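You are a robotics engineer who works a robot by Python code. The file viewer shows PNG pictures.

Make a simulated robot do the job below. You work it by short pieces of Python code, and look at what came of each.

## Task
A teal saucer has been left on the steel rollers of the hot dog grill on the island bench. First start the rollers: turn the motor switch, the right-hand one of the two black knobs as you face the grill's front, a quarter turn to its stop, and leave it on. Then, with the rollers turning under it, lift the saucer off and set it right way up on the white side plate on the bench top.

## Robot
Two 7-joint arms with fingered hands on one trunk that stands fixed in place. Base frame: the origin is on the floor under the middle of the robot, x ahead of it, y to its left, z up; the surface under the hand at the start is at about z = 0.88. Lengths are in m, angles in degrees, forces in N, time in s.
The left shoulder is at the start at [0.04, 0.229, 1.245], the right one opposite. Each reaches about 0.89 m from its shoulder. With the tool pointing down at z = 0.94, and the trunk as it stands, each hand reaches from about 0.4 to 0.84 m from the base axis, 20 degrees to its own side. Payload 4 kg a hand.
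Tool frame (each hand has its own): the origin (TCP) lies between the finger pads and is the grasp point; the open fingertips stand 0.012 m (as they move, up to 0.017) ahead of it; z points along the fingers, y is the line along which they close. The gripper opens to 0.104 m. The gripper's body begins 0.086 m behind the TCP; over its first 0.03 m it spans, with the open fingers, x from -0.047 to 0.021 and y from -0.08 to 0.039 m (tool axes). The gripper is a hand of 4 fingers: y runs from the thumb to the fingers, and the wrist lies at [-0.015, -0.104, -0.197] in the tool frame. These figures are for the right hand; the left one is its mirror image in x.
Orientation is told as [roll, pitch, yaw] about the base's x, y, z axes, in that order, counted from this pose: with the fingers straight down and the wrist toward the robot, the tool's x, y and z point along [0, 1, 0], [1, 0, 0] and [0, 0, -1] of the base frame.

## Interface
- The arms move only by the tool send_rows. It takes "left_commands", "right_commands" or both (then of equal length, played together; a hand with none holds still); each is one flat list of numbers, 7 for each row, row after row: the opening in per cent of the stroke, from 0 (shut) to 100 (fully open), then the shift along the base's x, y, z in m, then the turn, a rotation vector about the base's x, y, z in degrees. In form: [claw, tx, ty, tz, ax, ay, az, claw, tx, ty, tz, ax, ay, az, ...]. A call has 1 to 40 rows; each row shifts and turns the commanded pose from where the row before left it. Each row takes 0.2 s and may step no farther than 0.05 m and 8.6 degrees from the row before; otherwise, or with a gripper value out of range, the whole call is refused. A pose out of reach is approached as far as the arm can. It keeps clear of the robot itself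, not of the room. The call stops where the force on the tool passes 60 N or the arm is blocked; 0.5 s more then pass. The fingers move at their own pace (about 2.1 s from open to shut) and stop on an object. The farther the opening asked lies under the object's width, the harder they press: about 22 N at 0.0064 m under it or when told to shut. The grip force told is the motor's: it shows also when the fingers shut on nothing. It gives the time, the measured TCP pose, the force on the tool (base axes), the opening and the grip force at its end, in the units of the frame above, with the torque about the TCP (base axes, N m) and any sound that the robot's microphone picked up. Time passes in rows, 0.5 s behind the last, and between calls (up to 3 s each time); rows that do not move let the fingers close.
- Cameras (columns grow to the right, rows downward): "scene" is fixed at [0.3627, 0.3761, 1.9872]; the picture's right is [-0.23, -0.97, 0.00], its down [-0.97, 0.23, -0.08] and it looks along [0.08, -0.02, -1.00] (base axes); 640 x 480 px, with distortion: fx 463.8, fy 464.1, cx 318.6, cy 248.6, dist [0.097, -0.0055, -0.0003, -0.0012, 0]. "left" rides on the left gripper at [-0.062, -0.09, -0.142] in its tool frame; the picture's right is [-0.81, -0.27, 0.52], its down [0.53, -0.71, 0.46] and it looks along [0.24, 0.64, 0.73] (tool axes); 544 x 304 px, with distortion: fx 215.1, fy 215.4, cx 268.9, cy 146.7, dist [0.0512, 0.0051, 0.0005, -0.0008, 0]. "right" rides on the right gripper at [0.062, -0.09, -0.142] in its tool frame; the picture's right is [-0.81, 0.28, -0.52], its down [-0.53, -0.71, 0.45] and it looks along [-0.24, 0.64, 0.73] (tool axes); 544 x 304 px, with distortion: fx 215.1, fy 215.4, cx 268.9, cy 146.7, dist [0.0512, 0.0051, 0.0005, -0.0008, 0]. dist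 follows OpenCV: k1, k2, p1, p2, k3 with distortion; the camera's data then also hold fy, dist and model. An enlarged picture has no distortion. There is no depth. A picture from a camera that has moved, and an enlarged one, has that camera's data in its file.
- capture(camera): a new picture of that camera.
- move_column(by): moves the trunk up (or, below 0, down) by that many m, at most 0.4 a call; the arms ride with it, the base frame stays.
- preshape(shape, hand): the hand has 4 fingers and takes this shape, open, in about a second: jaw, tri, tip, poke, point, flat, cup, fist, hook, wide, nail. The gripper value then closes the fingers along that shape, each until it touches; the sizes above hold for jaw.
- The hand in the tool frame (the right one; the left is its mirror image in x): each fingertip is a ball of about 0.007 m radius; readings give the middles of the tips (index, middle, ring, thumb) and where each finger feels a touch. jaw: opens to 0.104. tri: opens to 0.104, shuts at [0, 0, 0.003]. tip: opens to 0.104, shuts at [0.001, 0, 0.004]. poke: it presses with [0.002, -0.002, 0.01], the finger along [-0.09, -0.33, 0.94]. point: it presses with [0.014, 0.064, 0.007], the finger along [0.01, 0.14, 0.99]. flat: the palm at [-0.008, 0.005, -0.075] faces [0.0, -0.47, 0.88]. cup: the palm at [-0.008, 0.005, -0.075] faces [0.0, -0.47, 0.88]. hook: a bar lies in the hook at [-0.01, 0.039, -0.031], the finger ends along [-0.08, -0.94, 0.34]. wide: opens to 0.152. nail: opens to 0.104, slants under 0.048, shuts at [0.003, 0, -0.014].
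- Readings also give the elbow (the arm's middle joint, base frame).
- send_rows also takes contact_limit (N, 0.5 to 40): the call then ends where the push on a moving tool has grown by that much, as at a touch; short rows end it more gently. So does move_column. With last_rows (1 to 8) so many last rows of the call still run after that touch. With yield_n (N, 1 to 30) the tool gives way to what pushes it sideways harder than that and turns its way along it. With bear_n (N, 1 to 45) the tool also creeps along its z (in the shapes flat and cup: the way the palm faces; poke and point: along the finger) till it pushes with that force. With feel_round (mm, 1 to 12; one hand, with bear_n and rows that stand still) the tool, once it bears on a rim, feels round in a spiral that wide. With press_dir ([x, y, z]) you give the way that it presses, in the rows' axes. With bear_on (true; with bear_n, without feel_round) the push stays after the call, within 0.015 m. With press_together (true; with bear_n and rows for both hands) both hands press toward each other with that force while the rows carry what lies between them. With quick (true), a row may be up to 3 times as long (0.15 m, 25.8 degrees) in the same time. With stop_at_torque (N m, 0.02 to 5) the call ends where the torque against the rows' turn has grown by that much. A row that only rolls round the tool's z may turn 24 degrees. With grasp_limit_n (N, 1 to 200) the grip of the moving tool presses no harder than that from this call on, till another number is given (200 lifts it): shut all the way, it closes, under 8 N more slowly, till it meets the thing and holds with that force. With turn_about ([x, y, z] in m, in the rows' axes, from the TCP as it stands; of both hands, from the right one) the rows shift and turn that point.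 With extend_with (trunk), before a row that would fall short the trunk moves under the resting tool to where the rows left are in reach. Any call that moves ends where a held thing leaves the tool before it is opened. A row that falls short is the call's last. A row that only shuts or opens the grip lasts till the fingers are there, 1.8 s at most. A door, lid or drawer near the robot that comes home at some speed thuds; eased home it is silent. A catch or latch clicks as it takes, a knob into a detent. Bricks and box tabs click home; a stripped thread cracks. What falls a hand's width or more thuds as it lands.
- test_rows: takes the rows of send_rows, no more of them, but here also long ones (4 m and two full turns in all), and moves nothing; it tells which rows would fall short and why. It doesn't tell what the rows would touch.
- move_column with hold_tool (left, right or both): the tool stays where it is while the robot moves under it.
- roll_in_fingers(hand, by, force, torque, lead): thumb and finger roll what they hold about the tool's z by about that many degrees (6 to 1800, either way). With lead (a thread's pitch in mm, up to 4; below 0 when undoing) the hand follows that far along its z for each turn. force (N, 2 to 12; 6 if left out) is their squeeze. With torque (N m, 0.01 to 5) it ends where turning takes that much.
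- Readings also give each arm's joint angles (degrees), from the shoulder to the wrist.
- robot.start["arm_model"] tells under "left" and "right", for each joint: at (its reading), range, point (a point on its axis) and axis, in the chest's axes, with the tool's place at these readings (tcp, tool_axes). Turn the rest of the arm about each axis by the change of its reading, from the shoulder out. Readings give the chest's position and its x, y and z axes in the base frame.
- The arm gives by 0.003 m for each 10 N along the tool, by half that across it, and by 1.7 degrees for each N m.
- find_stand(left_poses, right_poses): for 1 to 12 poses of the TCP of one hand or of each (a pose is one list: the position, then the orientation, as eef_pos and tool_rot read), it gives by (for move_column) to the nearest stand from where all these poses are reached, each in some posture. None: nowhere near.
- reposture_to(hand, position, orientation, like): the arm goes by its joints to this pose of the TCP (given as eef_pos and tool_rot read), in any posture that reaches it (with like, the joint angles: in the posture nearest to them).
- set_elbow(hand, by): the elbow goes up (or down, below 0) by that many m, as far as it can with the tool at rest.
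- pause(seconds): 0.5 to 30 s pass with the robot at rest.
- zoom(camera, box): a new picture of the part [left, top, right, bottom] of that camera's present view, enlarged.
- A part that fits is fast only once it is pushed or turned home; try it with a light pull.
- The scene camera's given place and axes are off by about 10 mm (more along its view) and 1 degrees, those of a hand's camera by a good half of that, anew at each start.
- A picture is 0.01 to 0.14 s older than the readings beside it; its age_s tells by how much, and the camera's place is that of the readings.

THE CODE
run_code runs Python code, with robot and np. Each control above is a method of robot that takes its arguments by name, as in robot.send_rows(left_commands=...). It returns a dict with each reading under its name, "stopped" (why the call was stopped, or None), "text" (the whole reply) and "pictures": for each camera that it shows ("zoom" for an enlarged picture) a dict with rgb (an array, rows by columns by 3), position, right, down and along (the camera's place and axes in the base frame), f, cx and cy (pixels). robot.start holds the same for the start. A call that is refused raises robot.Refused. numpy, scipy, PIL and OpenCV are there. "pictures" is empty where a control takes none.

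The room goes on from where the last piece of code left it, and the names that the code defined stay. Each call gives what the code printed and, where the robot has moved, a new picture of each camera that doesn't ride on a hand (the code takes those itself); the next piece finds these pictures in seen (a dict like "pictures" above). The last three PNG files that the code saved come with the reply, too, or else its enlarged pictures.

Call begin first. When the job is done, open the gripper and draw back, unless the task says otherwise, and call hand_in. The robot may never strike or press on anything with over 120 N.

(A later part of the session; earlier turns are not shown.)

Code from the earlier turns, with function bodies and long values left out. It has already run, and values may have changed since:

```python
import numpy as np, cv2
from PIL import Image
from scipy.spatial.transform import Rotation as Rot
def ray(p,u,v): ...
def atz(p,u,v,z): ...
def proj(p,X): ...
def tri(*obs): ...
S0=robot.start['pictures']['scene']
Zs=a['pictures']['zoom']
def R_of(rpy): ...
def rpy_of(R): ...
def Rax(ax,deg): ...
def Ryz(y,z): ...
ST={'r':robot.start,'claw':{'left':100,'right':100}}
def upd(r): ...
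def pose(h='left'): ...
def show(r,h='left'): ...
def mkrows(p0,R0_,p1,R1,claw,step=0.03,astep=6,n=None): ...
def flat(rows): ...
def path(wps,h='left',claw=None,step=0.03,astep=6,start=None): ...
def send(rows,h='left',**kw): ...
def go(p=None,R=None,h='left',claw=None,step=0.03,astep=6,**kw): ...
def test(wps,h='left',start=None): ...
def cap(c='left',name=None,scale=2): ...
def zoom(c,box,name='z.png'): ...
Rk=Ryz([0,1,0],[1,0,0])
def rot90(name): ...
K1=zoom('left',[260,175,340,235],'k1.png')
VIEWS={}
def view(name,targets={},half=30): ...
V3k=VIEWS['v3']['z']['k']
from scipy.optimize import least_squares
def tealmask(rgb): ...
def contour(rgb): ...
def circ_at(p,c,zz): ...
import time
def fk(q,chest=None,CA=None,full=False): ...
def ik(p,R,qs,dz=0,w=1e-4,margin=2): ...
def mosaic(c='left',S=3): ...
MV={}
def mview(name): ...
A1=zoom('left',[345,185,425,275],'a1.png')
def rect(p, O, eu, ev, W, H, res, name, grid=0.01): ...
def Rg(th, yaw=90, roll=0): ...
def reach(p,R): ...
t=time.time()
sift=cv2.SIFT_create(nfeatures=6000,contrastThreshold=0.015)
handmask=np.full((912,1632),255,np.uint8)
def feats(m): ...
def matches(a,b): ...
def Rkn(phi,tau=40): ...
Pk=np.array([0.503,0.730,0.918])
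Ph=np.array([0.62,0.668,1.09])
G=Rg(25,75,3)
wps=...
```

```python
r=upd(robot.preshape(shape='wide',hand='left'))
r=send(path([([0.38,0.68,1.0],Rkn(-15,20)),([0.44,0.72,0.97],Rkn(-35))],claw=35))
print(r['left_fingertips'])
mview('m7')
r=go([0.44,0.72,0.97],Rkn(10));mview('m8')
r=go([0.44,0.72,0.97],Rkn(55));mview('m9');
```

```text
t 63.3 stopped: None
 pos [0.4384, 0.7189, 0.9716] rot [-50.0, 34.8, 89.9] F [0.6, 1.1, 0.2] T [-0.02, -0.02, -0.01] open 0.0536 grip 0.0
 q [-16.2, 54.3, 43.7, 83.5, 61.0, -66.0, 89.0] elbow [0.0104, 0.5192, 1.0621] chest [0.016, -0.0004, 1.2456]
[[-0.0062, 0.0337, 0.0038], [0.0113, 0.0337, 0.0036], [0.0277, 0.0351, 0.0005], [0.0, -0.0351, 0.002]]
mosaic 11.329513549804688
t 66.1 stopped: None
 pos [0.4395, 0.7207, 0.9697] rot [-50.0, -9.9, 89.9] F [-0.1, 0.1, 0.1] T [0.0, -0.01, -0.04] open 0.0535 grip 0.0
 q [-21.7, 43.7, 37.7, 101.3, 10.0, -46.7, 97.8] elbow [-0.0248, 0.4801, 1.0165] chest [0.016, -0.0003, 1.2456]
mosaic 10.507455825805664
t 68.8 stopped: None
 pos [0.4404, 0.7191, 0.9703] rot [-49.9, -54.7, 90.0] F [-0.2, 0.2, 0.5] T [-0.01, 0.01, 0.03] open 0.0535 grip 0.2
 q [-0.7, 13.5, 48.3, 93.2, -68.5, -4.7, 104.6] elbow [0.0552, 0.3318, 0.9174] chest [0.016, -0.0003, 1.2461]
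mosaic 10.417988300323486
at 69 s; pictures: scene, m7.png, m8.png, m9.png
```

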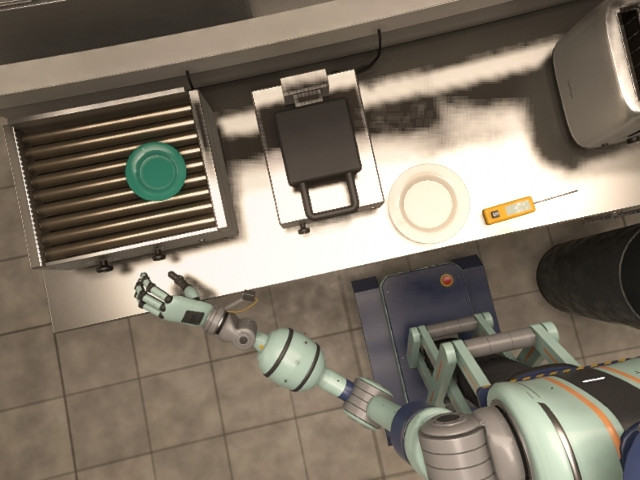

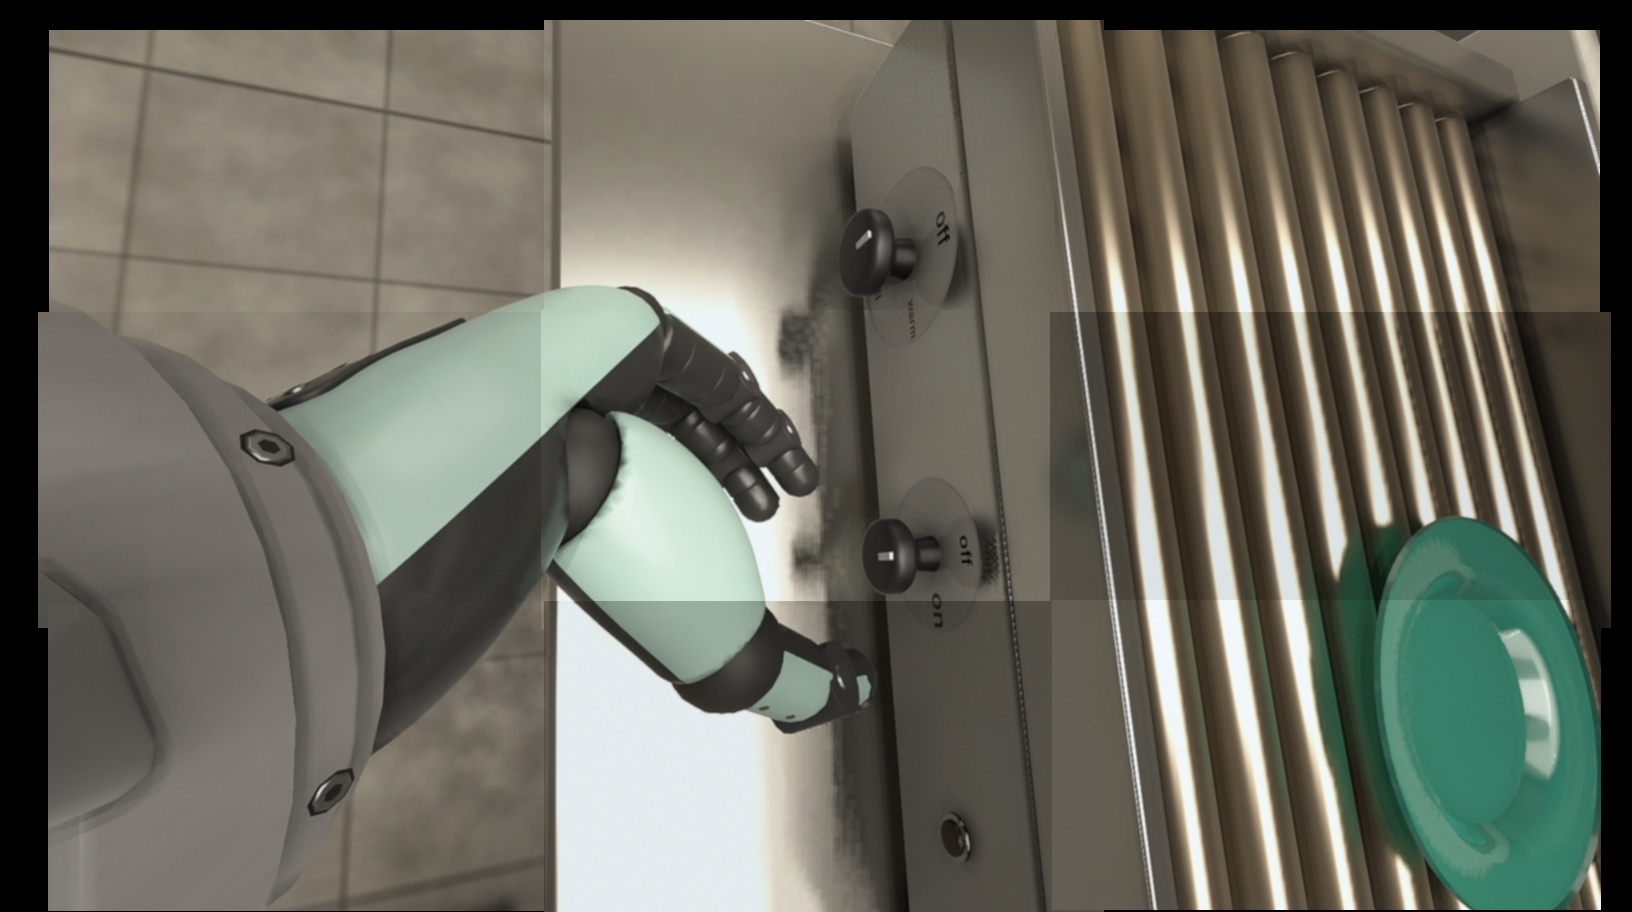

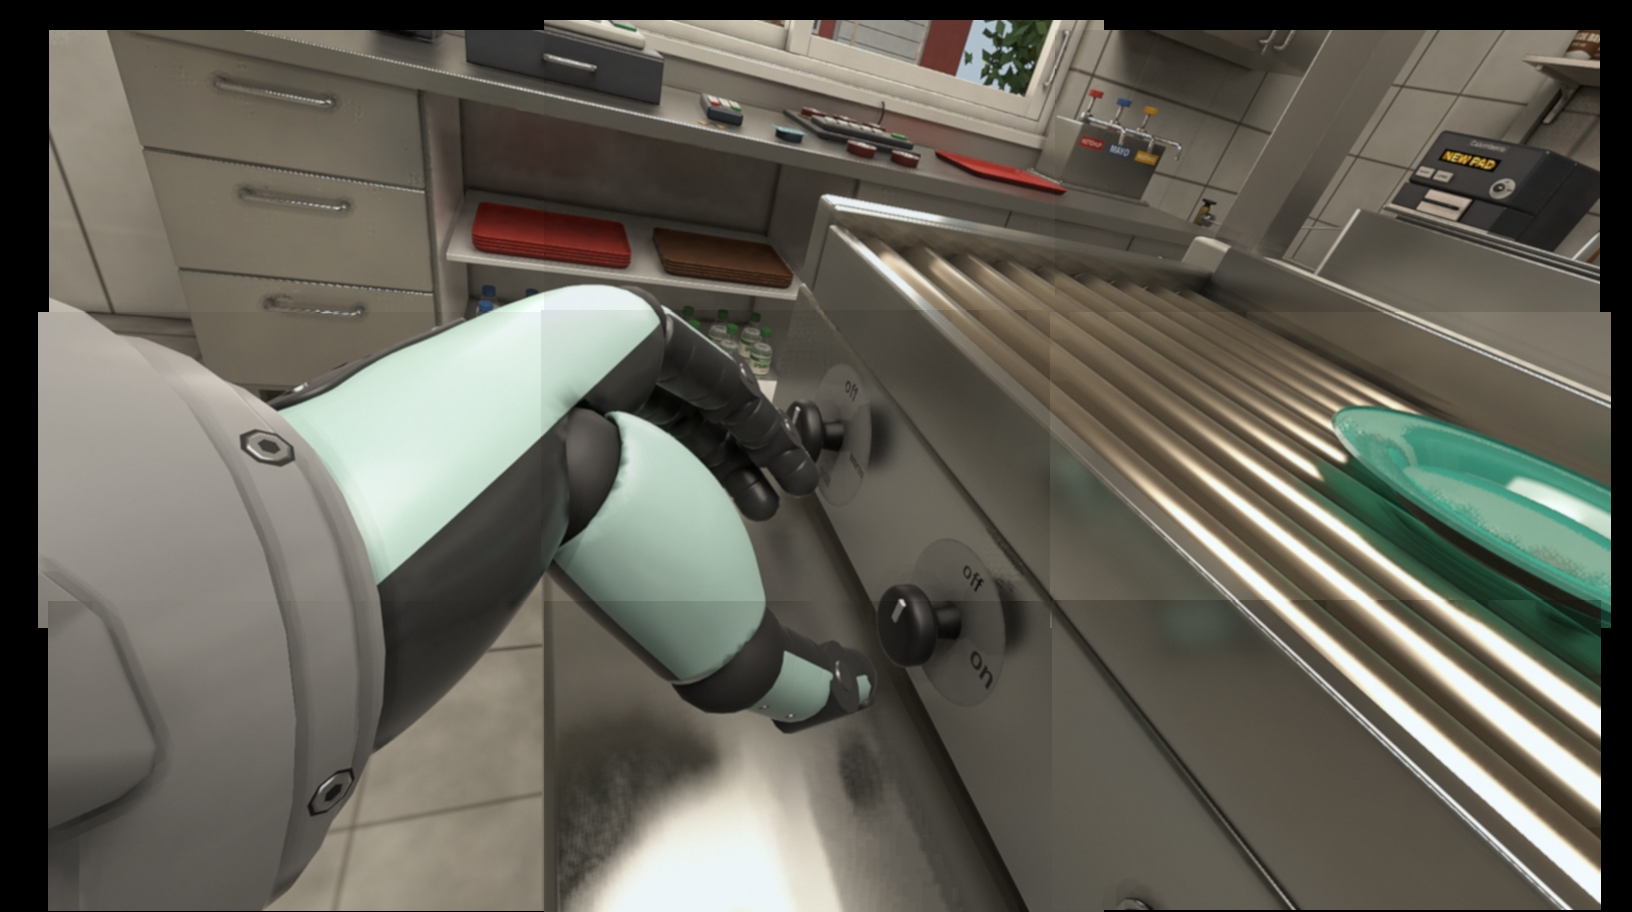

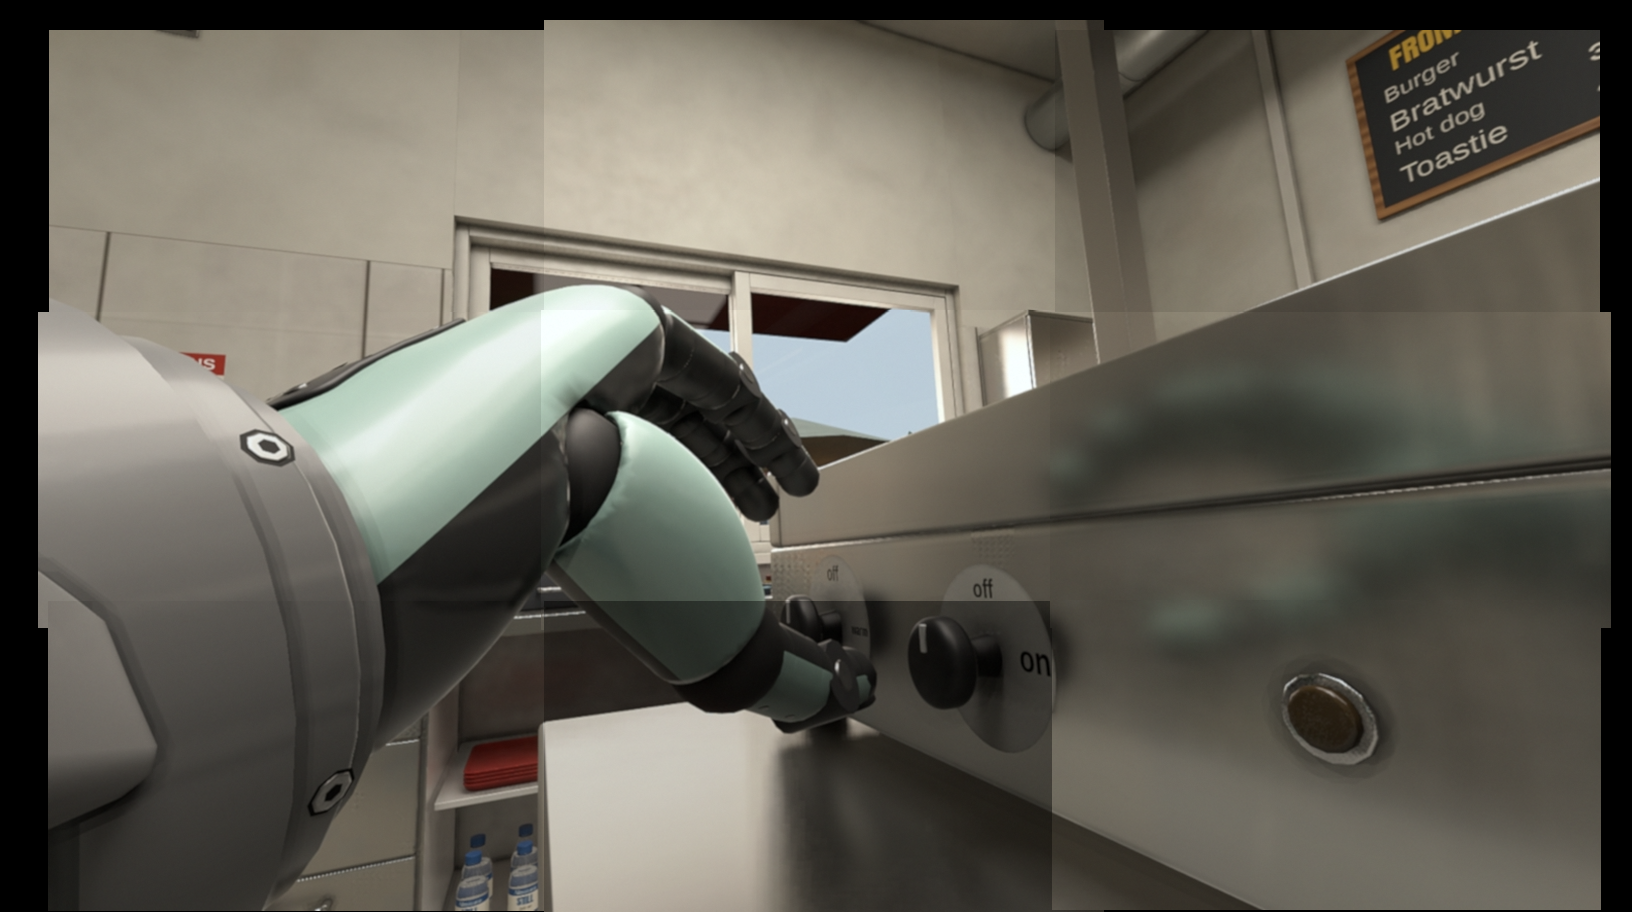

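```python
OBS={'hm':dict(m5=(850,279),m6=(844,358),m7=(863,239)),
'hoff':dict(m5=(888,298),m6=(885,369),m7=(942,229),m8=(851,390),m9=(832,573)),
'mm':dict(m6=(875,525),m7=(885,556),m8=(898,610),m9=(923,638)),
'moff':dict(m5=(820,446),m6=(918,534),m7=(966,550),m8=(972,577),m9=(983,588)),
'mon':dict(m5=(785,477),m6=(890,584),m7=(938,611),m8=(981,669),m9=(1035,661)),
'lamp':dict(m6=(922,743),m7=(954,838),m9=(1322,718)),
'bc':dict(m4=(769,48),m5=(778,28),m6=(647,148),m9=(540,724)),
}
def camfix(p,c,pz=None):
    P,R=p['pose'] if pz is None else pz
    D=R@Rot.from_rotvec(c[3:6]).as_matrix()@R.T
    q={k:v for k,v in p.items()};q['position']=p['position']+R@c[:3]
    for k in('right','down','along'):q[k]=D@p[k]
    return q
PAIRS=[]
for a,b in [('m5','m6'),('m6','m8'),('m5','m8'),('m6','m9'),('m4','m5')]:
    ms=matches(MV[a],MV[b]);print(a,b,len(ms));PAIRS.append((a,b,np.array([m[0] for m in ms]),np.array([m[1] for m in ms])))
def rays(p,uv):
    d=np.outer((uv[:,0]-p['cx'])/p['f'],p['right'])+np.outer((uv[:,1]-p['cy'])/p['f'],p['down'])+p['along'];return d/np.linalg.norm(d,axis=1)[:,None]
names=list(OBS);vn=list(k for k in MV if k!='m4w')
def cams(x):
    C={}
    for i,k in enumerate(vn):
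        q=camfix(MV[k],x[:6]);e=x[6+6*i:12+6*i];D=Rot.from_rotvec(e[3:]).as_matrix()
        q['position']=q['position']+e[:3]
        for a in('right','down','along'):q[a]=D@q[a]
        C[k]=q
    return C
def res(x):
    C=cams(x);o=6+6*len(vn);out=[x[:3]/0.005,x[3:6]/0.01]
    for i in range(len(vn)): out+=[x[6+6*i:9+6*i]/0.0006,x[9+6*i:12+6*i]/0.002]
    for i,n in enumerate(names):
        for k,uv in OBS[n].items(): out.append((proj(C[k],x[o+3*i:o+3*i+3])[0]-uv)/1.2)
    for a,b,ua,ub in PAIRS:
        if len(ua)==0: continue
        ra=rays(C[a],ua);rb=rays(C[b],ub);nn=np.cross(C[b]['position']-C[a]['position'],ra);nn/=np.linalg.norm(nn,axis=1)[:,None]
        e=(nn*rb).sum(1)*645/1.5;out.append(np.sign(e)*np.sqrt(np.log1p(e*e)))
    return np.concatenate(out)
x0=np.r_[np.zeros(6+6*len(vn)),np.concatenate([tri(*[(MV[k],*uv) for k,uv in OBS[n].items()])[0] for n in names])]
s=least_squares(res,x0,x_scale=0.001);CAL=s.x[:6]
cov=np.linalg.inv(s.jac.T@s.jac);sd=np.sqrt(np.diag(cov))
print('cost',s.cost,len(s.fun),'cal',CAL[:3],np.degrees(CAL[3:]),'sd',sd[:3],np.degrees(sd[3:6]))
o=6+6*len(vn)
for i,n in enumerate(names): print(n,x0[o+3*i:o+3*i+3],s.x[o+3*i:o+3*i+3],sd[o+3*i:o+3*i+3])
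CM=cams(s.x)
for i,k in enumerate(vn): print(k,s.x[6+6*i:9+6*i],np.degrees(s.x[9+6*i:12+6*i]))
```

```text
m5 m6 56
m6 m8 107
m5 m8 50
m6 m9 40
m4 m5 3
cost 115.6530548331564 356 cal [-0.0039 -0.0095 -0.0056] [-0.4846 -0.1243 -0.1543] sd [0.001  0.0011 0.0017] [0.1265 0.1196 0.1507]
hm [0.4791 0.837  0.9478] [0.4798 0.8408 0.9486] [0.0016 0.0014 0.0013]
hoff [0.4997 0.8341 0.9667] [0.5045 0.8403 0.965 ] [0.0015 0.0012 0.0009]
mm [0.4765 0.723  0.9486] [0.4806 0.7214 0.9466] [0.0014 0.0009 0.0008]
moff [0.5004 0.7223 0.9614] [0.5053 0.7217 0.9601] [0.0014 0.0008 0.0008]
mon [0.5    0.701  0.9416] [0.505  0.6997 0.9393] [0.0014 0.0009 0.0008]
lamp [0.4987 0.6272 0.9405] [0.5036 0.6217 0.939 ] [0.0015 0.0011 0.0008]
bc [0.3771 0.9911 0.8842] [0.3723 1.0025 0.8795] [0.0017 0.0021 0.0015]
m4 [-0.0001 -0.      0.0001] [0.038  0.0314 0.0489]
m5 [-0.0002  0.0001 -0.0001] [ 0.0381 -0.0079  0.0163]
m6 [ 0.0002  0.0002 -0.0001] [-0.0349  0.0325  0.0294]
m7 [-0.0001  0.0001 -0.0001] [ 0.0299  0.0227 -0.0004]
m8 [ 0.0007 -0.0007  0.0003] [-0.0052 -0.0443 -0.137 ]
m9 [-0.0005  0.0004 -0.0002] [-0.0865 -0.0039  0.0757]
at 69 s; pictures: none, as the robot has not moved
```

```python
K1c=camfix(K1,CAL,VIEWS['v1']['pose']);V3kc=camfix(V3k,CAL,VIEWS['v3']['pose'])
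print('mark',tri((K1c,212,138),(V3kc,306,131)));print(proj(K1c,s.x[o+6:o+9]),proj(V3kc,s.x[o+6:o+9]))
A1c=camfix(A1,CAL,MV['m6']['pose'])
for zz in (1.02,1.03,1.035,1.04,1.05):
    print(zz,[np.r_[circ_at(CM[k],contour(cv2.bitwise_and(CM[k]['rgb'],CM[k]['rgb'],mask=handmask)),zz)] for k in ('m4','m5')],np.r_[circ_at(Zs,contour(Zs['rgb']),zz)])
rect(A1c,[0.64,0.76,1.08],[0,-1,0],[0,0,-1],0.2,0.1,0.0002,'r1.png');
a=rect(CM['m7'],[0.46,0.722,0.98],[1,0,0],[0,0,-1],0.06,0.08,0.0002,None)
b=rect(CM['m7'],[0.46,0.76,0.939],[1,0,0],[0,-1,0],0.06,0.08,0.0002,None)
c=rect(CM['m6'],[0.481,0.76,0.98],[0,-1,0],[0,0,-1],0.08,0.08,0.0002,None)
Image.fromarray(np.hstack([a,b,c])).save('r2.png')
```

```text
mark (array([0.4861, 0.7241, 0.9396]), [0.000416498301257677, 0.0004164983012577746])
[[217.1677 141.5743]] [[311.2431 126.3381]]
1.02 [array([0.6571, 0.6664, 0.0648, 0.0013]), array([0.672 , 0.6658, 0.0667, 0.0019])] [0.6709 0.652  0.0625 0.0005]
1.03 [array([0.6516, 0.6629, 0.0627, 0.0013]), array([0.6555, 0.663 , 0.0641, 0.0018])] [0.6677 0.6491 0.0619 0.0004]
1.035 [array([0.6488, 0.6612, 0.0617, 0.0012]), array([0.6472, 0.6616, 0.0628, 0.0018])] [0.6661 0.6477 0.0615 0.0004]
1.04 [array([0.6461, 0.6595, 0.0607, 0.0012]), array([0.6389, 0.6602, 0.0614, 0.0018])] [0.6645 0.6463 0.0612 0.0004]
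1.05 [array([0.6405, 0.656 , 0.0586, 0.0012]), array([0.6224, 0.6575, 0.0588, 0.0017])] [0.6613 0.6434 0.0606 0.0004]
at 69 s; pictures: r1.png, r2.png
```

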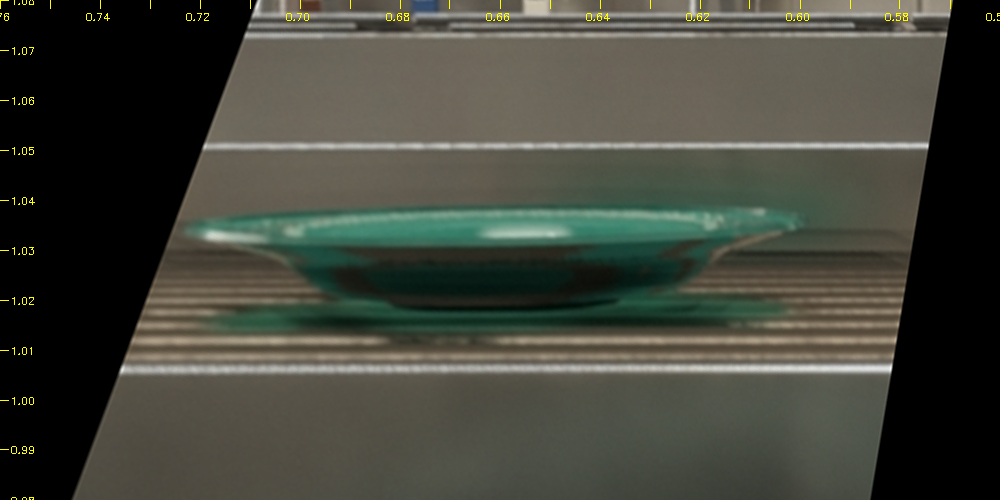

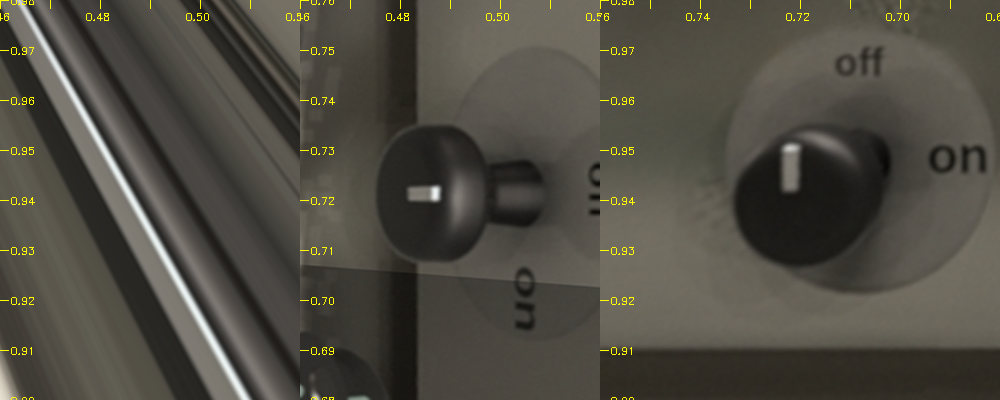

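```python
TAU=35
G=Rg(25,75,3);Ph=np.array([0.60,0.665,1.095])
def transit(p,R,claw=100):
    rows=[]
    W=[(np.array([min(p[0],0.486)-0.032,0.72,0.965]),Rkn(38,TAU)),(np.array([0.455,0.70,1.085]),Rkn(15,45)),(Ph,G)]
    return path(W,claw=claw,step=0.049,astep=8.5,start=(p,R))
r=go([0.455,0.72,0.96],Rkn(45,TAU),claw=25)
rows=transit(*pose());print(len(rows));t0=r['t']
r=send(rows);print('dt',r['t']-t0)
rr=robot.capture(camera='left');print(rr.get('t'),rr['pictures']['left']['age_s']);H1=rr['pictures']['left'];H1['pose']=pose()
Image.fromarray(H1['rgb']).resize((1088,608),Image.BICUBIC).save('h1.png')
print([k for k in rr])
```

```text
t 70.3 stopped: None
 pos [0.4554, 0.7201, 0.9591] rot [-54.9, -45.7, 89.9] F [0.2, 0.1, -0.3] T [0.01, 0.01, -0.02] open 0.0378 grip 0.0
 q [-6.5, 21.8, 40.7, 91.4, -53.0, -11.8, 108.1] elbow [0.0275, 0.3749, 0.9329] chest [0.0171, 0.0002, 1.2451]
8
t 73.7 stopped: None
 pos [0.6022, 0.6646, 1.0966] rot [-25.1, -2.8, 75.2] F [-1.2, 0.7, -0.1] T [0.03, 0.03, -0.04] open 0.152 grip 0.1
 q [43.2, 61.9, -13.0, 78.4, 30.8, -79.5, 74.3] elbow [0.177, 0.5282, 1.1456] chest [0.0153, 0.0005, 1.2456]
dt 3.4000000000000057
None 0.039
['stopped', 'text', 'taken', 'pictures']
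at 74 s; pictures: scene, h1.png
```

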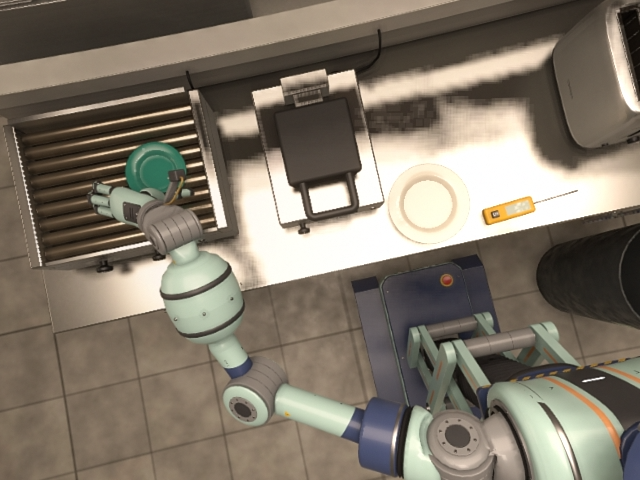

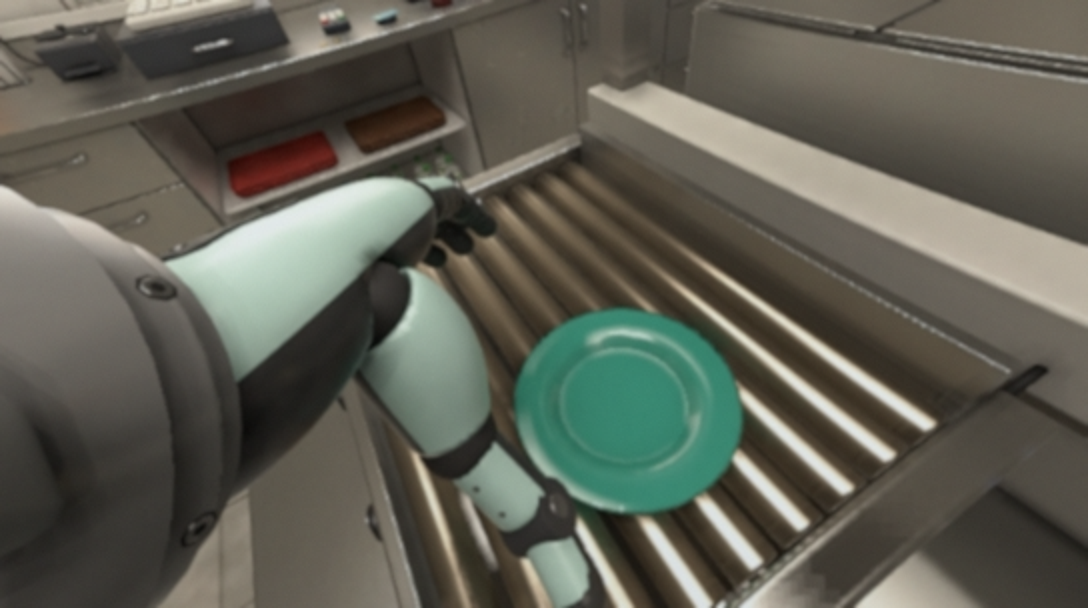

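```python
def planepts(p,uv,zz):
    uv=np.asarray(uv,float)
    if p.get('dist') is not None:
        K=np.array([[p['f'],0,p['cx']],[0,p.get('fy',p['f']),p['cy']],[0,0,1.]]);xy=cv2.undistortPoints(uv[:,None,:],K,np.array(p['dist']))[:,0]
    else: xy=(uv-[p['cx'],p['cy']])/p['f']
    d=np.outer(xy[:,0],p['right'])+np.outer(xy[:,1],p['down'])+p['along']
    return p['position']+d*((zz-p['position'][2])/d[:,2])[:,None]
def find_saucer(p,zz=1.034,rad=0.0615):
    c=contour(p['rgb']);P=planepts(p,c[::max(1,len(c)//200)],zz)[:,:2]
    rng=np.random.default_rng(0);i=rng.integers(len(P),size=(300,2));a=P[i[:,0]];b=P[i[:,1]]
    d=b-a;L=np.linalg.norm(d,axis=1);ok=(L>0.02)&(L<2*rad);a,d,L=a[ok],d[ok],L[ok]
    n=np.stack([-d[:,1],d[:,0]],1)/L[:,None];hh=np.sqrt(rad**2-L**2/4)[:,None]
    C=np.vstack([a+d/2+n*hh,a+d/2-n*hh])
    sc=(np.abs(np.linalg.norm(P[None]-C[:,None],axis=2)-rad)<0.0015).sum(1);c0=C[sc.argmax()]
    for _ in range(5):
        v=P-c0;rr=np.linalg.norm(v,axis=1);w=np.abs(rr-rad)<0.0025
        c0=c0+np.linalg.lstsq(v[w]/rr[w,None],(rr-rad)[w],rcond=None)[0]
    return c0,w.mean(),np.mean(rr[w])
t=time.time();print(find_saucer(camfix(H1,CAL)),time.time()-t)
print('scene',find_saucer(S0),find_saucer(seen['scene']))
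m=mview('m10');m10=camfix(m,CAL)
for zz in (1.025,1.03,1.035,1.04): print(zz,circ_at(m10,contour(m10['rgb']),zz))
rect(m10,[0.85,0.80,1.019],[0,-1,0],[-1,0,0],0.30,0.36,0.0004,'r1.png');
for c in (84,80,78,75,72,68,100):
    r=upd(robot.send_rows(left_commands=[c,0,0,0,0,0,0]*3));print(c,r['t'],r['left_opening'],r['left_fingertips'])
```

```text
(array([0.6516, 0.6617]), np.float64(0.8409090909090909), np.float64(0.06176160217242332)) 0.08955240249633789
scene (array([0.6671, 0.6487]), np.float64(0.8685714285714285), np.float64(0.060861441514009886)) (array([0.6663, 0.6485]), np.float64(0.5657142857142857), np.float64(0.061104893292747445))
mosaic 10.775009632110596
1.025 (array([0.6553, 0.6656, 0.0638]), np.float64(0.0017159939624493705))
1.03 (array([0.6535, 0.6633, 0.0625]), np.float64(0.0016769470502333308))
1.035 (array([0.6517, 0.661 , 0.0611]), np.float64(0.0016379450650425567))
1.04 (array([0.6499, 0.6587, 0.0597]), np.float64(0.0015989899532980064))
84 76.1 0.1284 [[-0.0055, 0.0696, -0.0048], [0.0117, 0.0706, -0.0032], [0.027, 0.0713, -0.0068], [0.0007, -0.0709, -0.0055]]
80 77.5 0.1221 [[-0.0064, 0.067, -0.0023], [0.0113, 0.0679, -0.0012], [0.0267, 0.0684, -0.0043], [-0.0001, -0.069, -0.0042]]
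78 78.6 0.1203 [[-0.006, 0.0649, -0.0014], [0.0112, 0.0664, -0.0008], [0.0276, 0.0668, -0.0039], [-0.0001, -0.0659, -0.0037]]
75 79.6 0.1142 [[-0.0061, 0.0635, -0.0001], [0.0114, 0.0634, 0.0015], [0.0273, 0.0642, -0.0023], [0.0007, -0.0646, -0.0008]]
72 80.9 0.1073 [[-0.0057, 0.0607, 0.0011], [0.0105, 0.061, 0.0017], [0.0271, 0.062, -0.0016], [-0.0007, -0.0621, 0.0014]]
68 82.0 0.0987 [[-0.006, 0.0579, 0.0029], [0.0113, 0.059, 0.0038], [0.0281, 0.0592, -0.0004], [-0.0003, -0.0568, 0.0022]]
100 83.7 0.152 [[-0.0056, 0.0822, -0.0147], [0.0114, 0.0827, -0.0133], [0.0275, 0.0837, -0.0164], [-0.0001, -0.0842, -0.0152]]
at 84 s; pictures: scene, m10.png, r1.png
```

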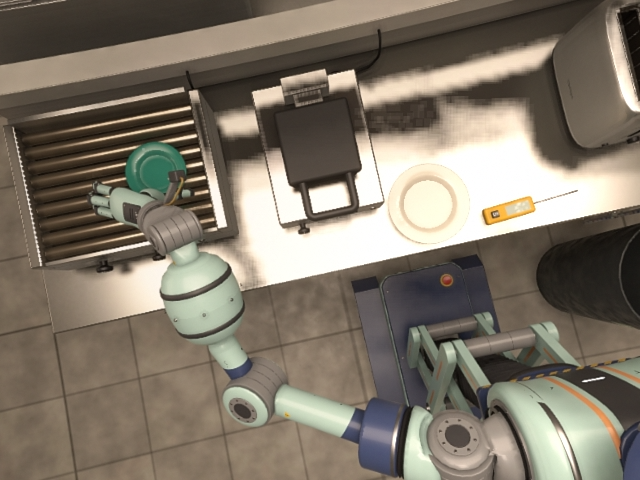

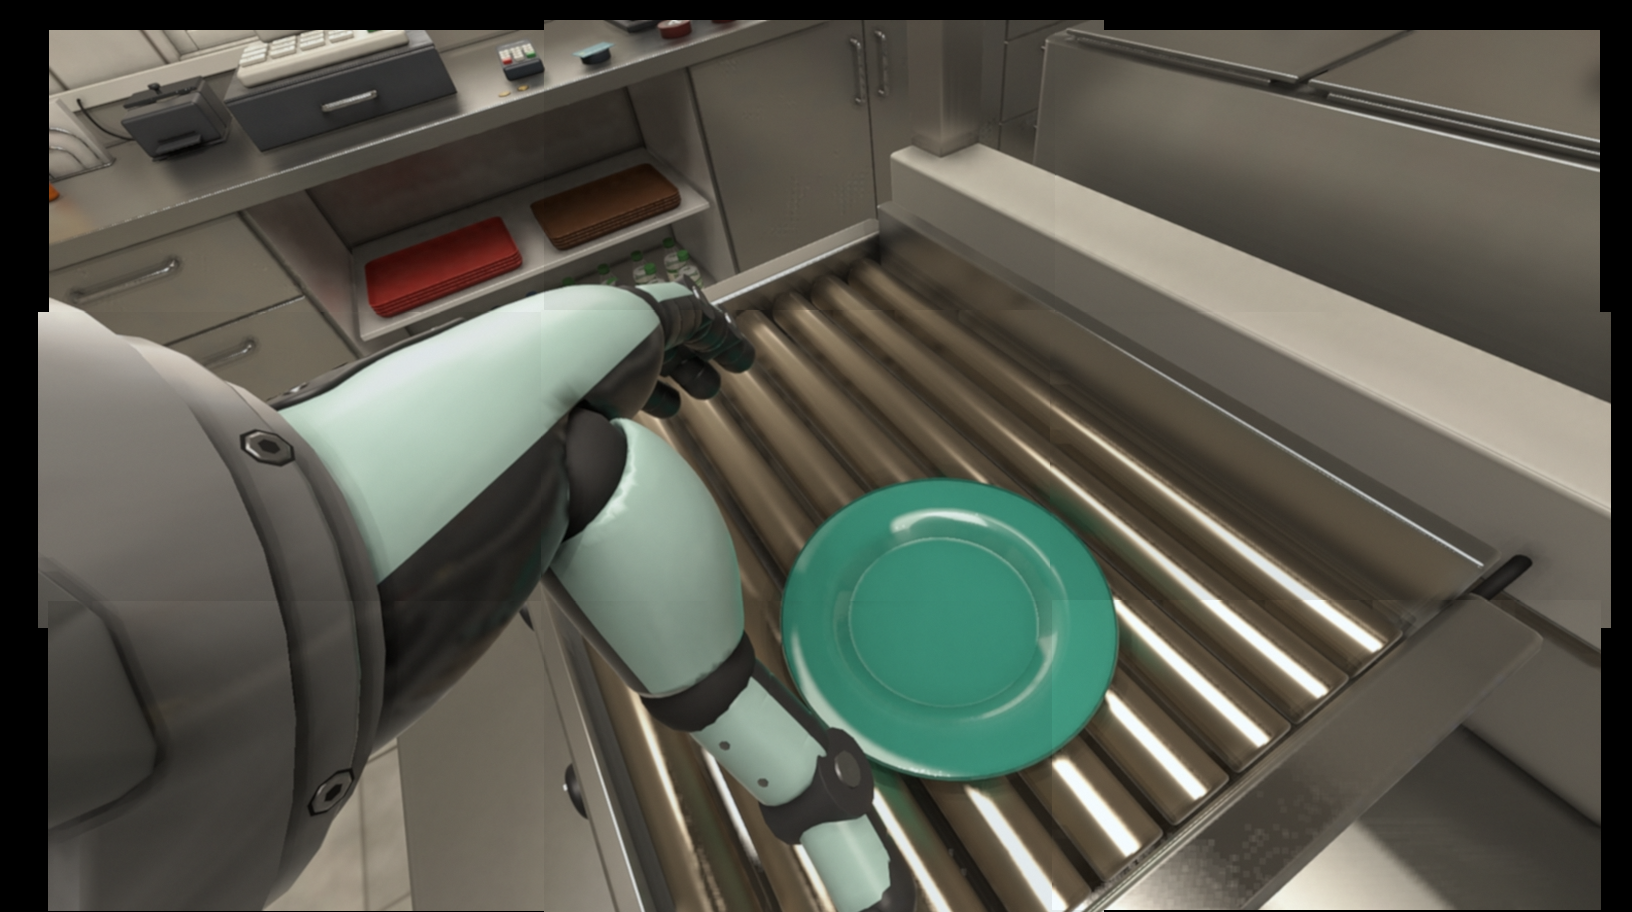

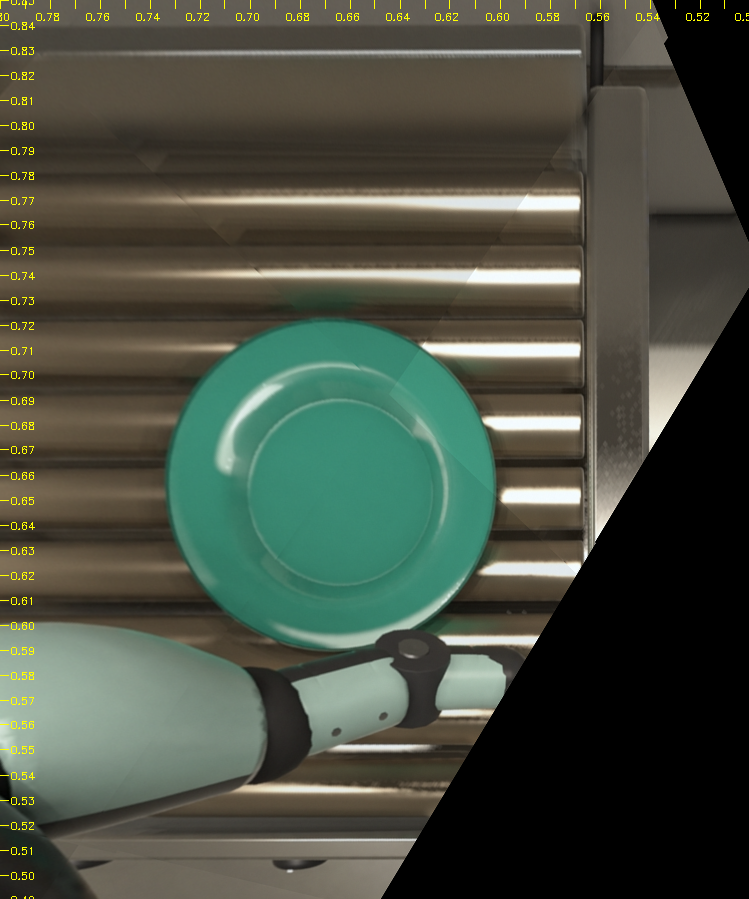

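```python
TG=np.array([[-0.006,0.0678,-0.0028],[0.0112,0.0682,-0.0018],[0.0272,0.0685,-0.005],[0,-0.0685,-0.004]])
for th,yaw,roll in [(20,70,2),(25,75,3),(30,75,4),(35,80,5),(40,82,6)]:
    R=Rg(th,yaw,roll);p,R0_=pose()
    rows=mkrows(p,R0_,[0.65,0.661,1.035],R,100,0.05,8)
    n0=len(rows);rows+=[[100,0.005,0,0,0,0,0]]*24
    r=robot.test_rows(left_commands=flat(rows))
    print(th,yaw,roll,'n0',n0,'tip heights',(TG@R.T)[:,2],'\n  ',r['text'][:420])
```

```text
20 70 2 n0 2 tip heights [ 0.007   0.0002 -0.0022  0.0014] 
   left hand would fall short: row 16, 17, 18, 19, 20, 21, 22, 23, 24, 25, 26 (row 16: the arm is stretched; short by 0.004 m and 0.0 degrees; no clear posture reaches the last pose from here; with extend_with the robot looks for a place from which the rows are in reach)
left fingertips at the last pose, as now bent (base frame): [[0.797, 0.738, 1.052], [0.783, 0.744, 1.045], [0.767, 0.751, 1.043], [0.735, 0.584, 1.045]
25 75 3 n0 2 tip heights [ 0.0086  0.0005 -0.0034  0.    ] 
   left hand would fall short: row 19, 20, 21, 22, 23, 24, 25, 26 (row 19: the arm is stretched; short by 0.005 m and 0.0 degrees; no clear posture reaches the last pose from here; with extend_with the robot looks for a place from which the rows are in reach)
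left fingertips at the last pose, as now bent (base frame): [[0.789, 0.74, 1.054], [0.775, 0.745, 1.045], [0.759, 0.751, 1.042], [0.741, 0.581, 1.044]]
30 75 4 n0 2 tip heights [ 0.0101  0.0007 -0.0045 -0.0013] 
   left hand would fall short: row 21, 22, 23, 24, 25, 26 (row 21: the arm is stretched; short by 0.003 m and 0.0 degrees; no clear posture reaches the last pose from here; with extend_with the robot looks for a place from which the rows are in reach)
left fingertips at the last pose, as now bent (base frame): [[0.788, 0.74, 1.055], [0.774, 0.745, 1.046], [0.758, 0.751, 1.041], [0.739, 0.581, 1.041]]
35 80 5 n0 2 tip heights [ 0.0116  0.001  -0.0055 -0.0027] 
   left hand would fall short: row 24, 25, 26 (row 24: the arm is stretched; short by 0.006 m and 0.0 degrees; no clear posture reaches the last pose from here; with extend_with the robot looks for a place from which the rows are in reach)
left fingertips at the last pose, as now bent (base frame): [[0.779, 0.741, 1.056], [0.766, 0.745, 1.046], [0.751, 0.75, 1.039], [0.745, 0.579, 1.039]]
40 82 6 n0 3 tip heights [ 0.0131  0.0013 -0.0064 -0.0041] 
   left hand would fall short: row 27 (row 27: the arm is stretched; short by 0.005 m and 0.0 degrees; the last pose is in reach with the trunk moved by -0.05 m; with extend_with the robot looks for a place from which the rows are in reach)
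left fingertips at the last pose, as now bent (base frame): [[0.775, 0.741, 1.057], [0.763, 0.745, 1.046], [0.748, 0.749, 1.038], [0.747, 0.579, 1.037]]
at 84 s; pictures: scene
```

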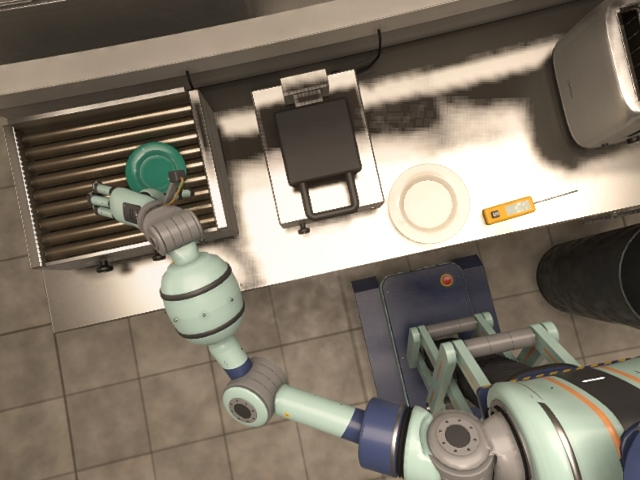

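```python
def tipsw(r=None):
    r=ST['r'] if r is None else r
    return np.array(r['left_eef_pos'])+np.array(r['left_fingertips'])@R_of(r['left_tool_rot']).T
off=TG@G.T;print(off)
for name,i in (('ring',2),('thumb',3)):
    x=0.561-off[i,0]
    r=go([x,0.663,1.06],G,claw=81)
    r=go([x,0.663,1.040],G,step=0.01)
    r=send([[81,0,0,-0.0012,0,0,0]]*16,contact_limit=2.0)
    print(name,tipsw());print(r['text'])
    r=go([x,0.663,1.055],G,step=0.01)
```

```text
[[ 0.0216  0.064   0.0086]
 [ 0.0071  0.0688  0.0005]
 [-0.0081  0.0734 -0.0034]
 [-0.0194 -0.0658  0.    ]]
t 84.6 stopped: None
 pos [0.5694, 0.6619, 1.0612] rot [-25.3, -2.8, 75.2] F [0.1, 0.7, 0.7] T [0.02, 0.0, 0.04] open 0.1318 grip 0.1
 q [26.9, 67.1, -6.0, 86.4, 34.4, -75.7, 80.7] elbow [0.1309, 0.5439, 1.1382] chest [0.015, 0.0003, 1.2456]
t 86.0 stopped: None
 pos [0.568, 0.6639, 1.0385] rot [-24.8, -3.0, 74.8] F [0.6, 0.2, 0.2] T [0.0, -0.02, 0.04] open 0.1211 grip 0.1
 q [24.3, 66.4, -5.9, 85.7, 33.6, -73.1, 81.1] elbow [0.1267, 0.5428, 1.1295] chest [0.0157, 0.0003, 1.2456]
t 89.0 stopped: stopped in row 12 (left hand): the force on the tool changed by as much as was asked; the commanded pose now lies on the row's line, as far along as the tool got
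 pos [0.5657, 0.6629, 1.0268] rot [-24.8, -3.2, 74.9] F [-0.5, -0.4, 0.5] T [0.03, -0.01, 0.01] open 0.1236 grip 0.0
 q [22.6, 66.1, -5.6, 85.8, 32.9, -72.1, 81.9] elbow [0.1239, 0.5421, 1.1266] chest [0.0155, 0.0001, 1.2456]
ring [[0.5879 0.7271 1.0355]
 [0.5733 0.7329 1.0278]
 [0.5579 0.7377 1.0237]
 [0.5456 0.5964 1.0265]]
t: 89.0
left_eef_pos: [0.5657, 0.6629, 1.0268]
left_tool_rot: [-24.8, -3.2, 74.9]
left_wrist_force: [-0.5, -0.4, 0.5]
left_ft_torque: [0.03, -0.01, 0.01]
left_opening: 0.1236
left_grip_force: 0.0
left_shape: wide
left_fingertips: [[-0.0063, 0.0681, -0.0025], [0.0111, 0.0695, -0.0019], [0.0275, 0.0699, -0.005], [0.0004, -0.0694, -0.0041]]
left_joint angles: [22.6, 66.1, -5.6, 85.8, 32.9, -72.1, 81.9]
left_elbow: [0.1239, 0.5421, 1.1266]
right_eef_pos: [0.3617, -0.2413, 1.2994]
right_tool_rot: [-0.2, 0.0, 0.0]
right_wrist_force: [-0.4, 0.3, -0.3]
right_ft_torque: [0.04, 0.0, -0.04]
right_opening: 0.1036
right_grip_force: 0.1
right_shape: jaw
right_fingertips: [[0.0059, 0.0576, 0.0026], [-0.0117, 0.0597, 0.0045], [-0.0277, 0.0594, -0.0004], [0.0002, -0.0593, 0.0014]]
right_joint angles: [126.6, 65.2, -72.1, 132.6, -78.8, 102.8, -111.5]
right_elbow: [0.1691, -0.5264, 1.3566]
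left joints allow a turn about the tool's z of: [50.0, -80.0]
trunk travel left (down, up): [-0.451, 0.056]
chest position: [0.0155, 0.0001, 1.2456]
chest axes: [[0.9999, 0.0, -0.0133], [0.0, 1.0, 0.0001], [0.0133, -0.0001, 0.9999]]
stopped in row 12 (left hand): the force on the tool changed by as much as was asked; the commanded pose now lies on the row's line, as far along as the tool got
t 90.1 stopped: None
 pos [0.5703, 0.6651, 1.0562] rot [-24.8, -3.0, 74.8] F [-0.3, 0.6, -0.4] T [0.0, -0.01, 0.0] open 0.1236 grip 0.1
 q [26.9, 66.4, -6.0, 85.7, 33.9, -75.3, 79.7] elbow [0.1335, 0.5421, 1.1316] chest [0.0157, 0.0003, 1.2456]
t 90.8 stopped: None
 pos [0.5807, 0.6609, 1.058] rot [-25.3, -3.0, 75.4] F [0.0, 0.2, 0.2] T [-0.02, 0.02, 0.0] open 0.1236 grip 0.1
 q [30.6, 64.6, -7.8, 84.1, 32.2, -76.1, 79.2] elbow [0.1419, 0.5381, 1.1325] chest [0.0154, 0.0004, 1.2456]
t 91.7 stopped: None
 pos [0.5805, 0.6648, 1.0407] rot [-25.1, -3.0, 74.5] F [-0.3, -0.2, 0.1] T [0.01, 0.01, -0.01] open 0.1236 grip 0.1
 q [28.5, 64.2, -7.5, 83.1, 32.1, -73.4, 79.0] elbow [0.1409, 0.537, 1.1244] chest [0.0156, 0.0003, 1.2456]
t 95.6 stopped: stopped in row 16 (left hand): the force on the tool changed by as much as was asked; the commanded pose now lies on the row's line, as far along as the tool got
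 pos [0.5812, 0.6641, 1.0249] rot [-25.0, -3.0, 74.6] F [0.7, -0.6, 0.6] T [-0.03, 0.0, -0.02] open 0.1236 grip 0.1
 q [26.6, 63.6, -7.3, 82.9, 31.3, -71.9, 79.8] elbow [0.1344, 0.5365, 1.1209] chest [0.0156, 0.0002, 1.2456]
  left_touch [None, None, None, [0.0033, -0.0694, 0.0037]]
thumb [[0.6037 0.7282 1.0334]
 [0.5892 0.734  1.0256]
 [0.5725 0.7384 1.0221]
 [0.5607 0.5977 1.0248]]
t: 95.6
left_eef_pos: [0.5812, 0.6641, 1.0249]
left_tool_rot: [-25.0, -3.0, 74.6]
left_wrist_force: [0.7, -0.6, 0.6]
left_ft_torque: [-0.03, 0.0, -0.02]
left_opening: 0.1236
left_grip_force: 0.1
left_shape: wide
left_fingertips: [[-0.0063, 0.0681, -0.0025], [0.0111, 0.0695, -0.0019], [0.0282, 0.0691, -0.0061], [0.0004, -0.0694, -0.0041]]
left_touch: [-, -, -, [0.0033, -0.0694, 0.0037]]
left_joint angles: [26.6, 63.6, -7.3, 82.9, 31.3, -71.9, 79.8]
left_elbow: [0.1344, 0.5365, 1.1209]
right_eef_pos: [0.3598, -0.2406, 1.2988]
right_tool_rot: [-0.2, 0.0, -0.1]
right_wrist_force: [-0.4, 0.5, -1.1]
right_ft_torque: [0.02, 0.0, -0.02]
right_opening: 0.1036
right_grip_force: 0.1
right_shape: jaw
right_fingertips: [[0.0059, 0.0576, 0.0026], [-0.0117, 0.0597, 0.0045], [-0.0277, 0.0594, -0.0004], [0.0002, -0.0593, 0.0014]]
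right_joint angles: [126.5, 65.3, -72.0, 132.8, -78.8, 102.8, -111.3]
right_elbow: [0.1709, -0.5293, 1.3545]
left joints allow a turn about the tool's z of: [50.0, -80.0]
trunk travel left (down, up): [-0.451, 0.056]
chest position: [0.0156, 0.0002, 1.2456]
chest axes: [[0.9999, 0.0, -0.0134], [0.0, 1.0, 0.0001], [0.0134, -0.0001, 0.9999]]
stopped in row 16 (left hand): the force on the tool changed by as much as was asked; the commanded pose now lies on the row's line, as far along as the tool got
t 96.9 stopped: None
 pos [0.5802, 0.6622, 1.0553] rot [-24.9, -3.0, 75.0] F [0.1, -0.7, 0.3] T [0.0, 0.03, -0.02] open 0.1236 grip 0.1
 q [29.7, 64.4, -7.1, 84.2, 32.1, -75.9, 78.7] elbow [0.1425, 0.5362, 1.129] chest [0.0155, 0.0002, 1.2456]
at 97 s; pictures: scene
```

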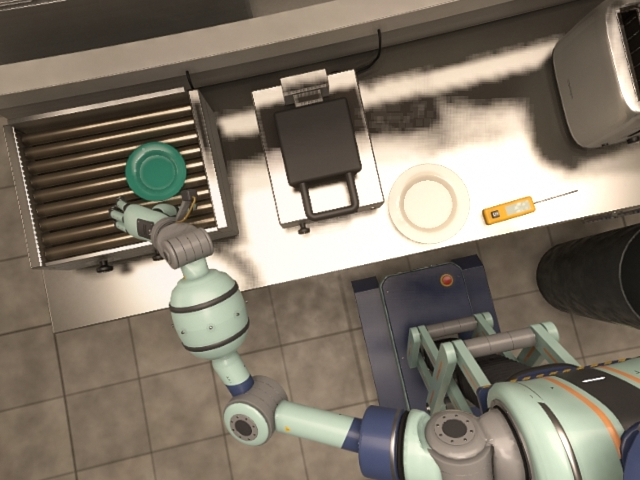

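```python
CMD={'p':pose()[0],'R':pose()[1]}
def cpose(): return CMD['p'].copy(),CMD['R'].copy()
def send2(rows,quiet=False,sync=0.35,**kw):
    r=upd(robot.send_rows(left_commands=flat(rows),**kw));ST['claw']['left']=rows[-1][0]
    p,R=cpose()
    for w in rows: p=p+np.array(w[1:4]);R=Rot.from_rotvec(np.radians(w[4:7])).as_matrix()@R
    pm,Rm=pose();a=1.0 if (r['stopped'] or np.linalg.norm(pm-p)>0.006) else sync
    CMD['p']=p+a*(pm-p);CMD['R']=Rot.from_rotvec(a*Rot.from_matrix(Rm@R.T).as_rotvec()).as_matrix()@R
    if not quiet: show(r)
    return r
def go2(wps,claw=None,step=0.03,astep=6,**kw): return send2(path(wps,'left',claw,step,astep,start=cpose()),**kw)
G=Rg(25,75,4)
def tcp_for(c,R,z):
    o=TG@R.T;mid=(o[3]+0.5*o[1]+0.3*o[2]+0.2*o[0])/2
    return np.array([c[0]-mid[0],c[1]-mid[1],z])
Pg=tcp_for([0.651,0.6617],G,1.028);print(Pg,TG@G.T+Pg)
r=go2([([0.58,0.662,1.08],G),([Pg[0],Pg[1],1.08],None)],claw=100)
r=go2([(Pg+[0,0,0.002],None)],step=0.01,contact_limit=4)
r=send2([[93,0,0,0,0,0,0]]*2);print(tipsw())
m=camfix(mview('m11'),CAL)
im=m['rgb'].copy()
for u,v in proj(m,tipsw()): cv2.circle(im,(int(u),int(v)),4,(255,0,0),-1)
a=np.radians(np.arange(0,360,5))
for u,v in proj(m,np.c_[0.651+0.0615*np.cos(a),0.6617+0.0615*np.sin(a),1.033+0*a]): cv2.circle(im,(int(u),int(v)),2,(255,255,0),-1)
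Image.fromarray(im).save('m11.png')
zoom('scene',[90,110,240,222],'z1.png');
```

```text
[0.658 0.66  1.028] [[0.6795 0.7239 1.0378]
 [0.6651 0.7288 1.0297]
 [0.6499 0.7334 1.0258]
 [0.6386 0.5942 1.0268]]
t 98.2 stopped: None
 pos [0.6543, 0.6597, 1.0814] rot [-24.5, -3.9, 74.9] F [0.7, 0.1, -0.9] T [0.0, 0.02, -0.01] open 0.1519 grip 0.1
 q [53.2, 52.8, -17.3, 65.7, 22.6, -75.5, 69.7] elbow [0.2316, 0.4992, 1.1384] chest [0.0179, -0.001, 1.2465]
t 100.7 stopped: None
 pos [0.6573, 0.661, 1.0294] rot [-24.7, -4.0, 74.9] F [0.3, -0.6, -0.1] T [-0.01, -0.03, 0.0] open 0.1519 grip 0.1
 q [47.8, 51.5, -16.6, 64.3, 21.4, -69.8, 72.2] elbow [0.2238, 0.4942, 1.1203] chest [0.0178, -0.0006, 1.2465]
t 102.0 stopped: None
 pos [0.657, 0.6614, 1.0294] rot [-24.7, -4.0, 75.0] F [-0.3, -0.1, 0.0] T [-0.01, 0.05, 0.0] open 0.1424 grip 0.0
 q [47.8, 51.5, -16.6, 64.3, 21.4, -69.8, 72.2] elbow [0.2238, 0.4942, 1.1203] chest [0.0178, -0.0005, 1.2465]
[[0.6779 0.7347 1.0465]
 [0.6636 0.7386 1.0382]
 [0.6472 0.7445 1.0341]
 [0.6322 0.5864 1.0333]]
mosaic 10.581166744232178
at 102 s; pictures: scene, m11.png, z1.png
```

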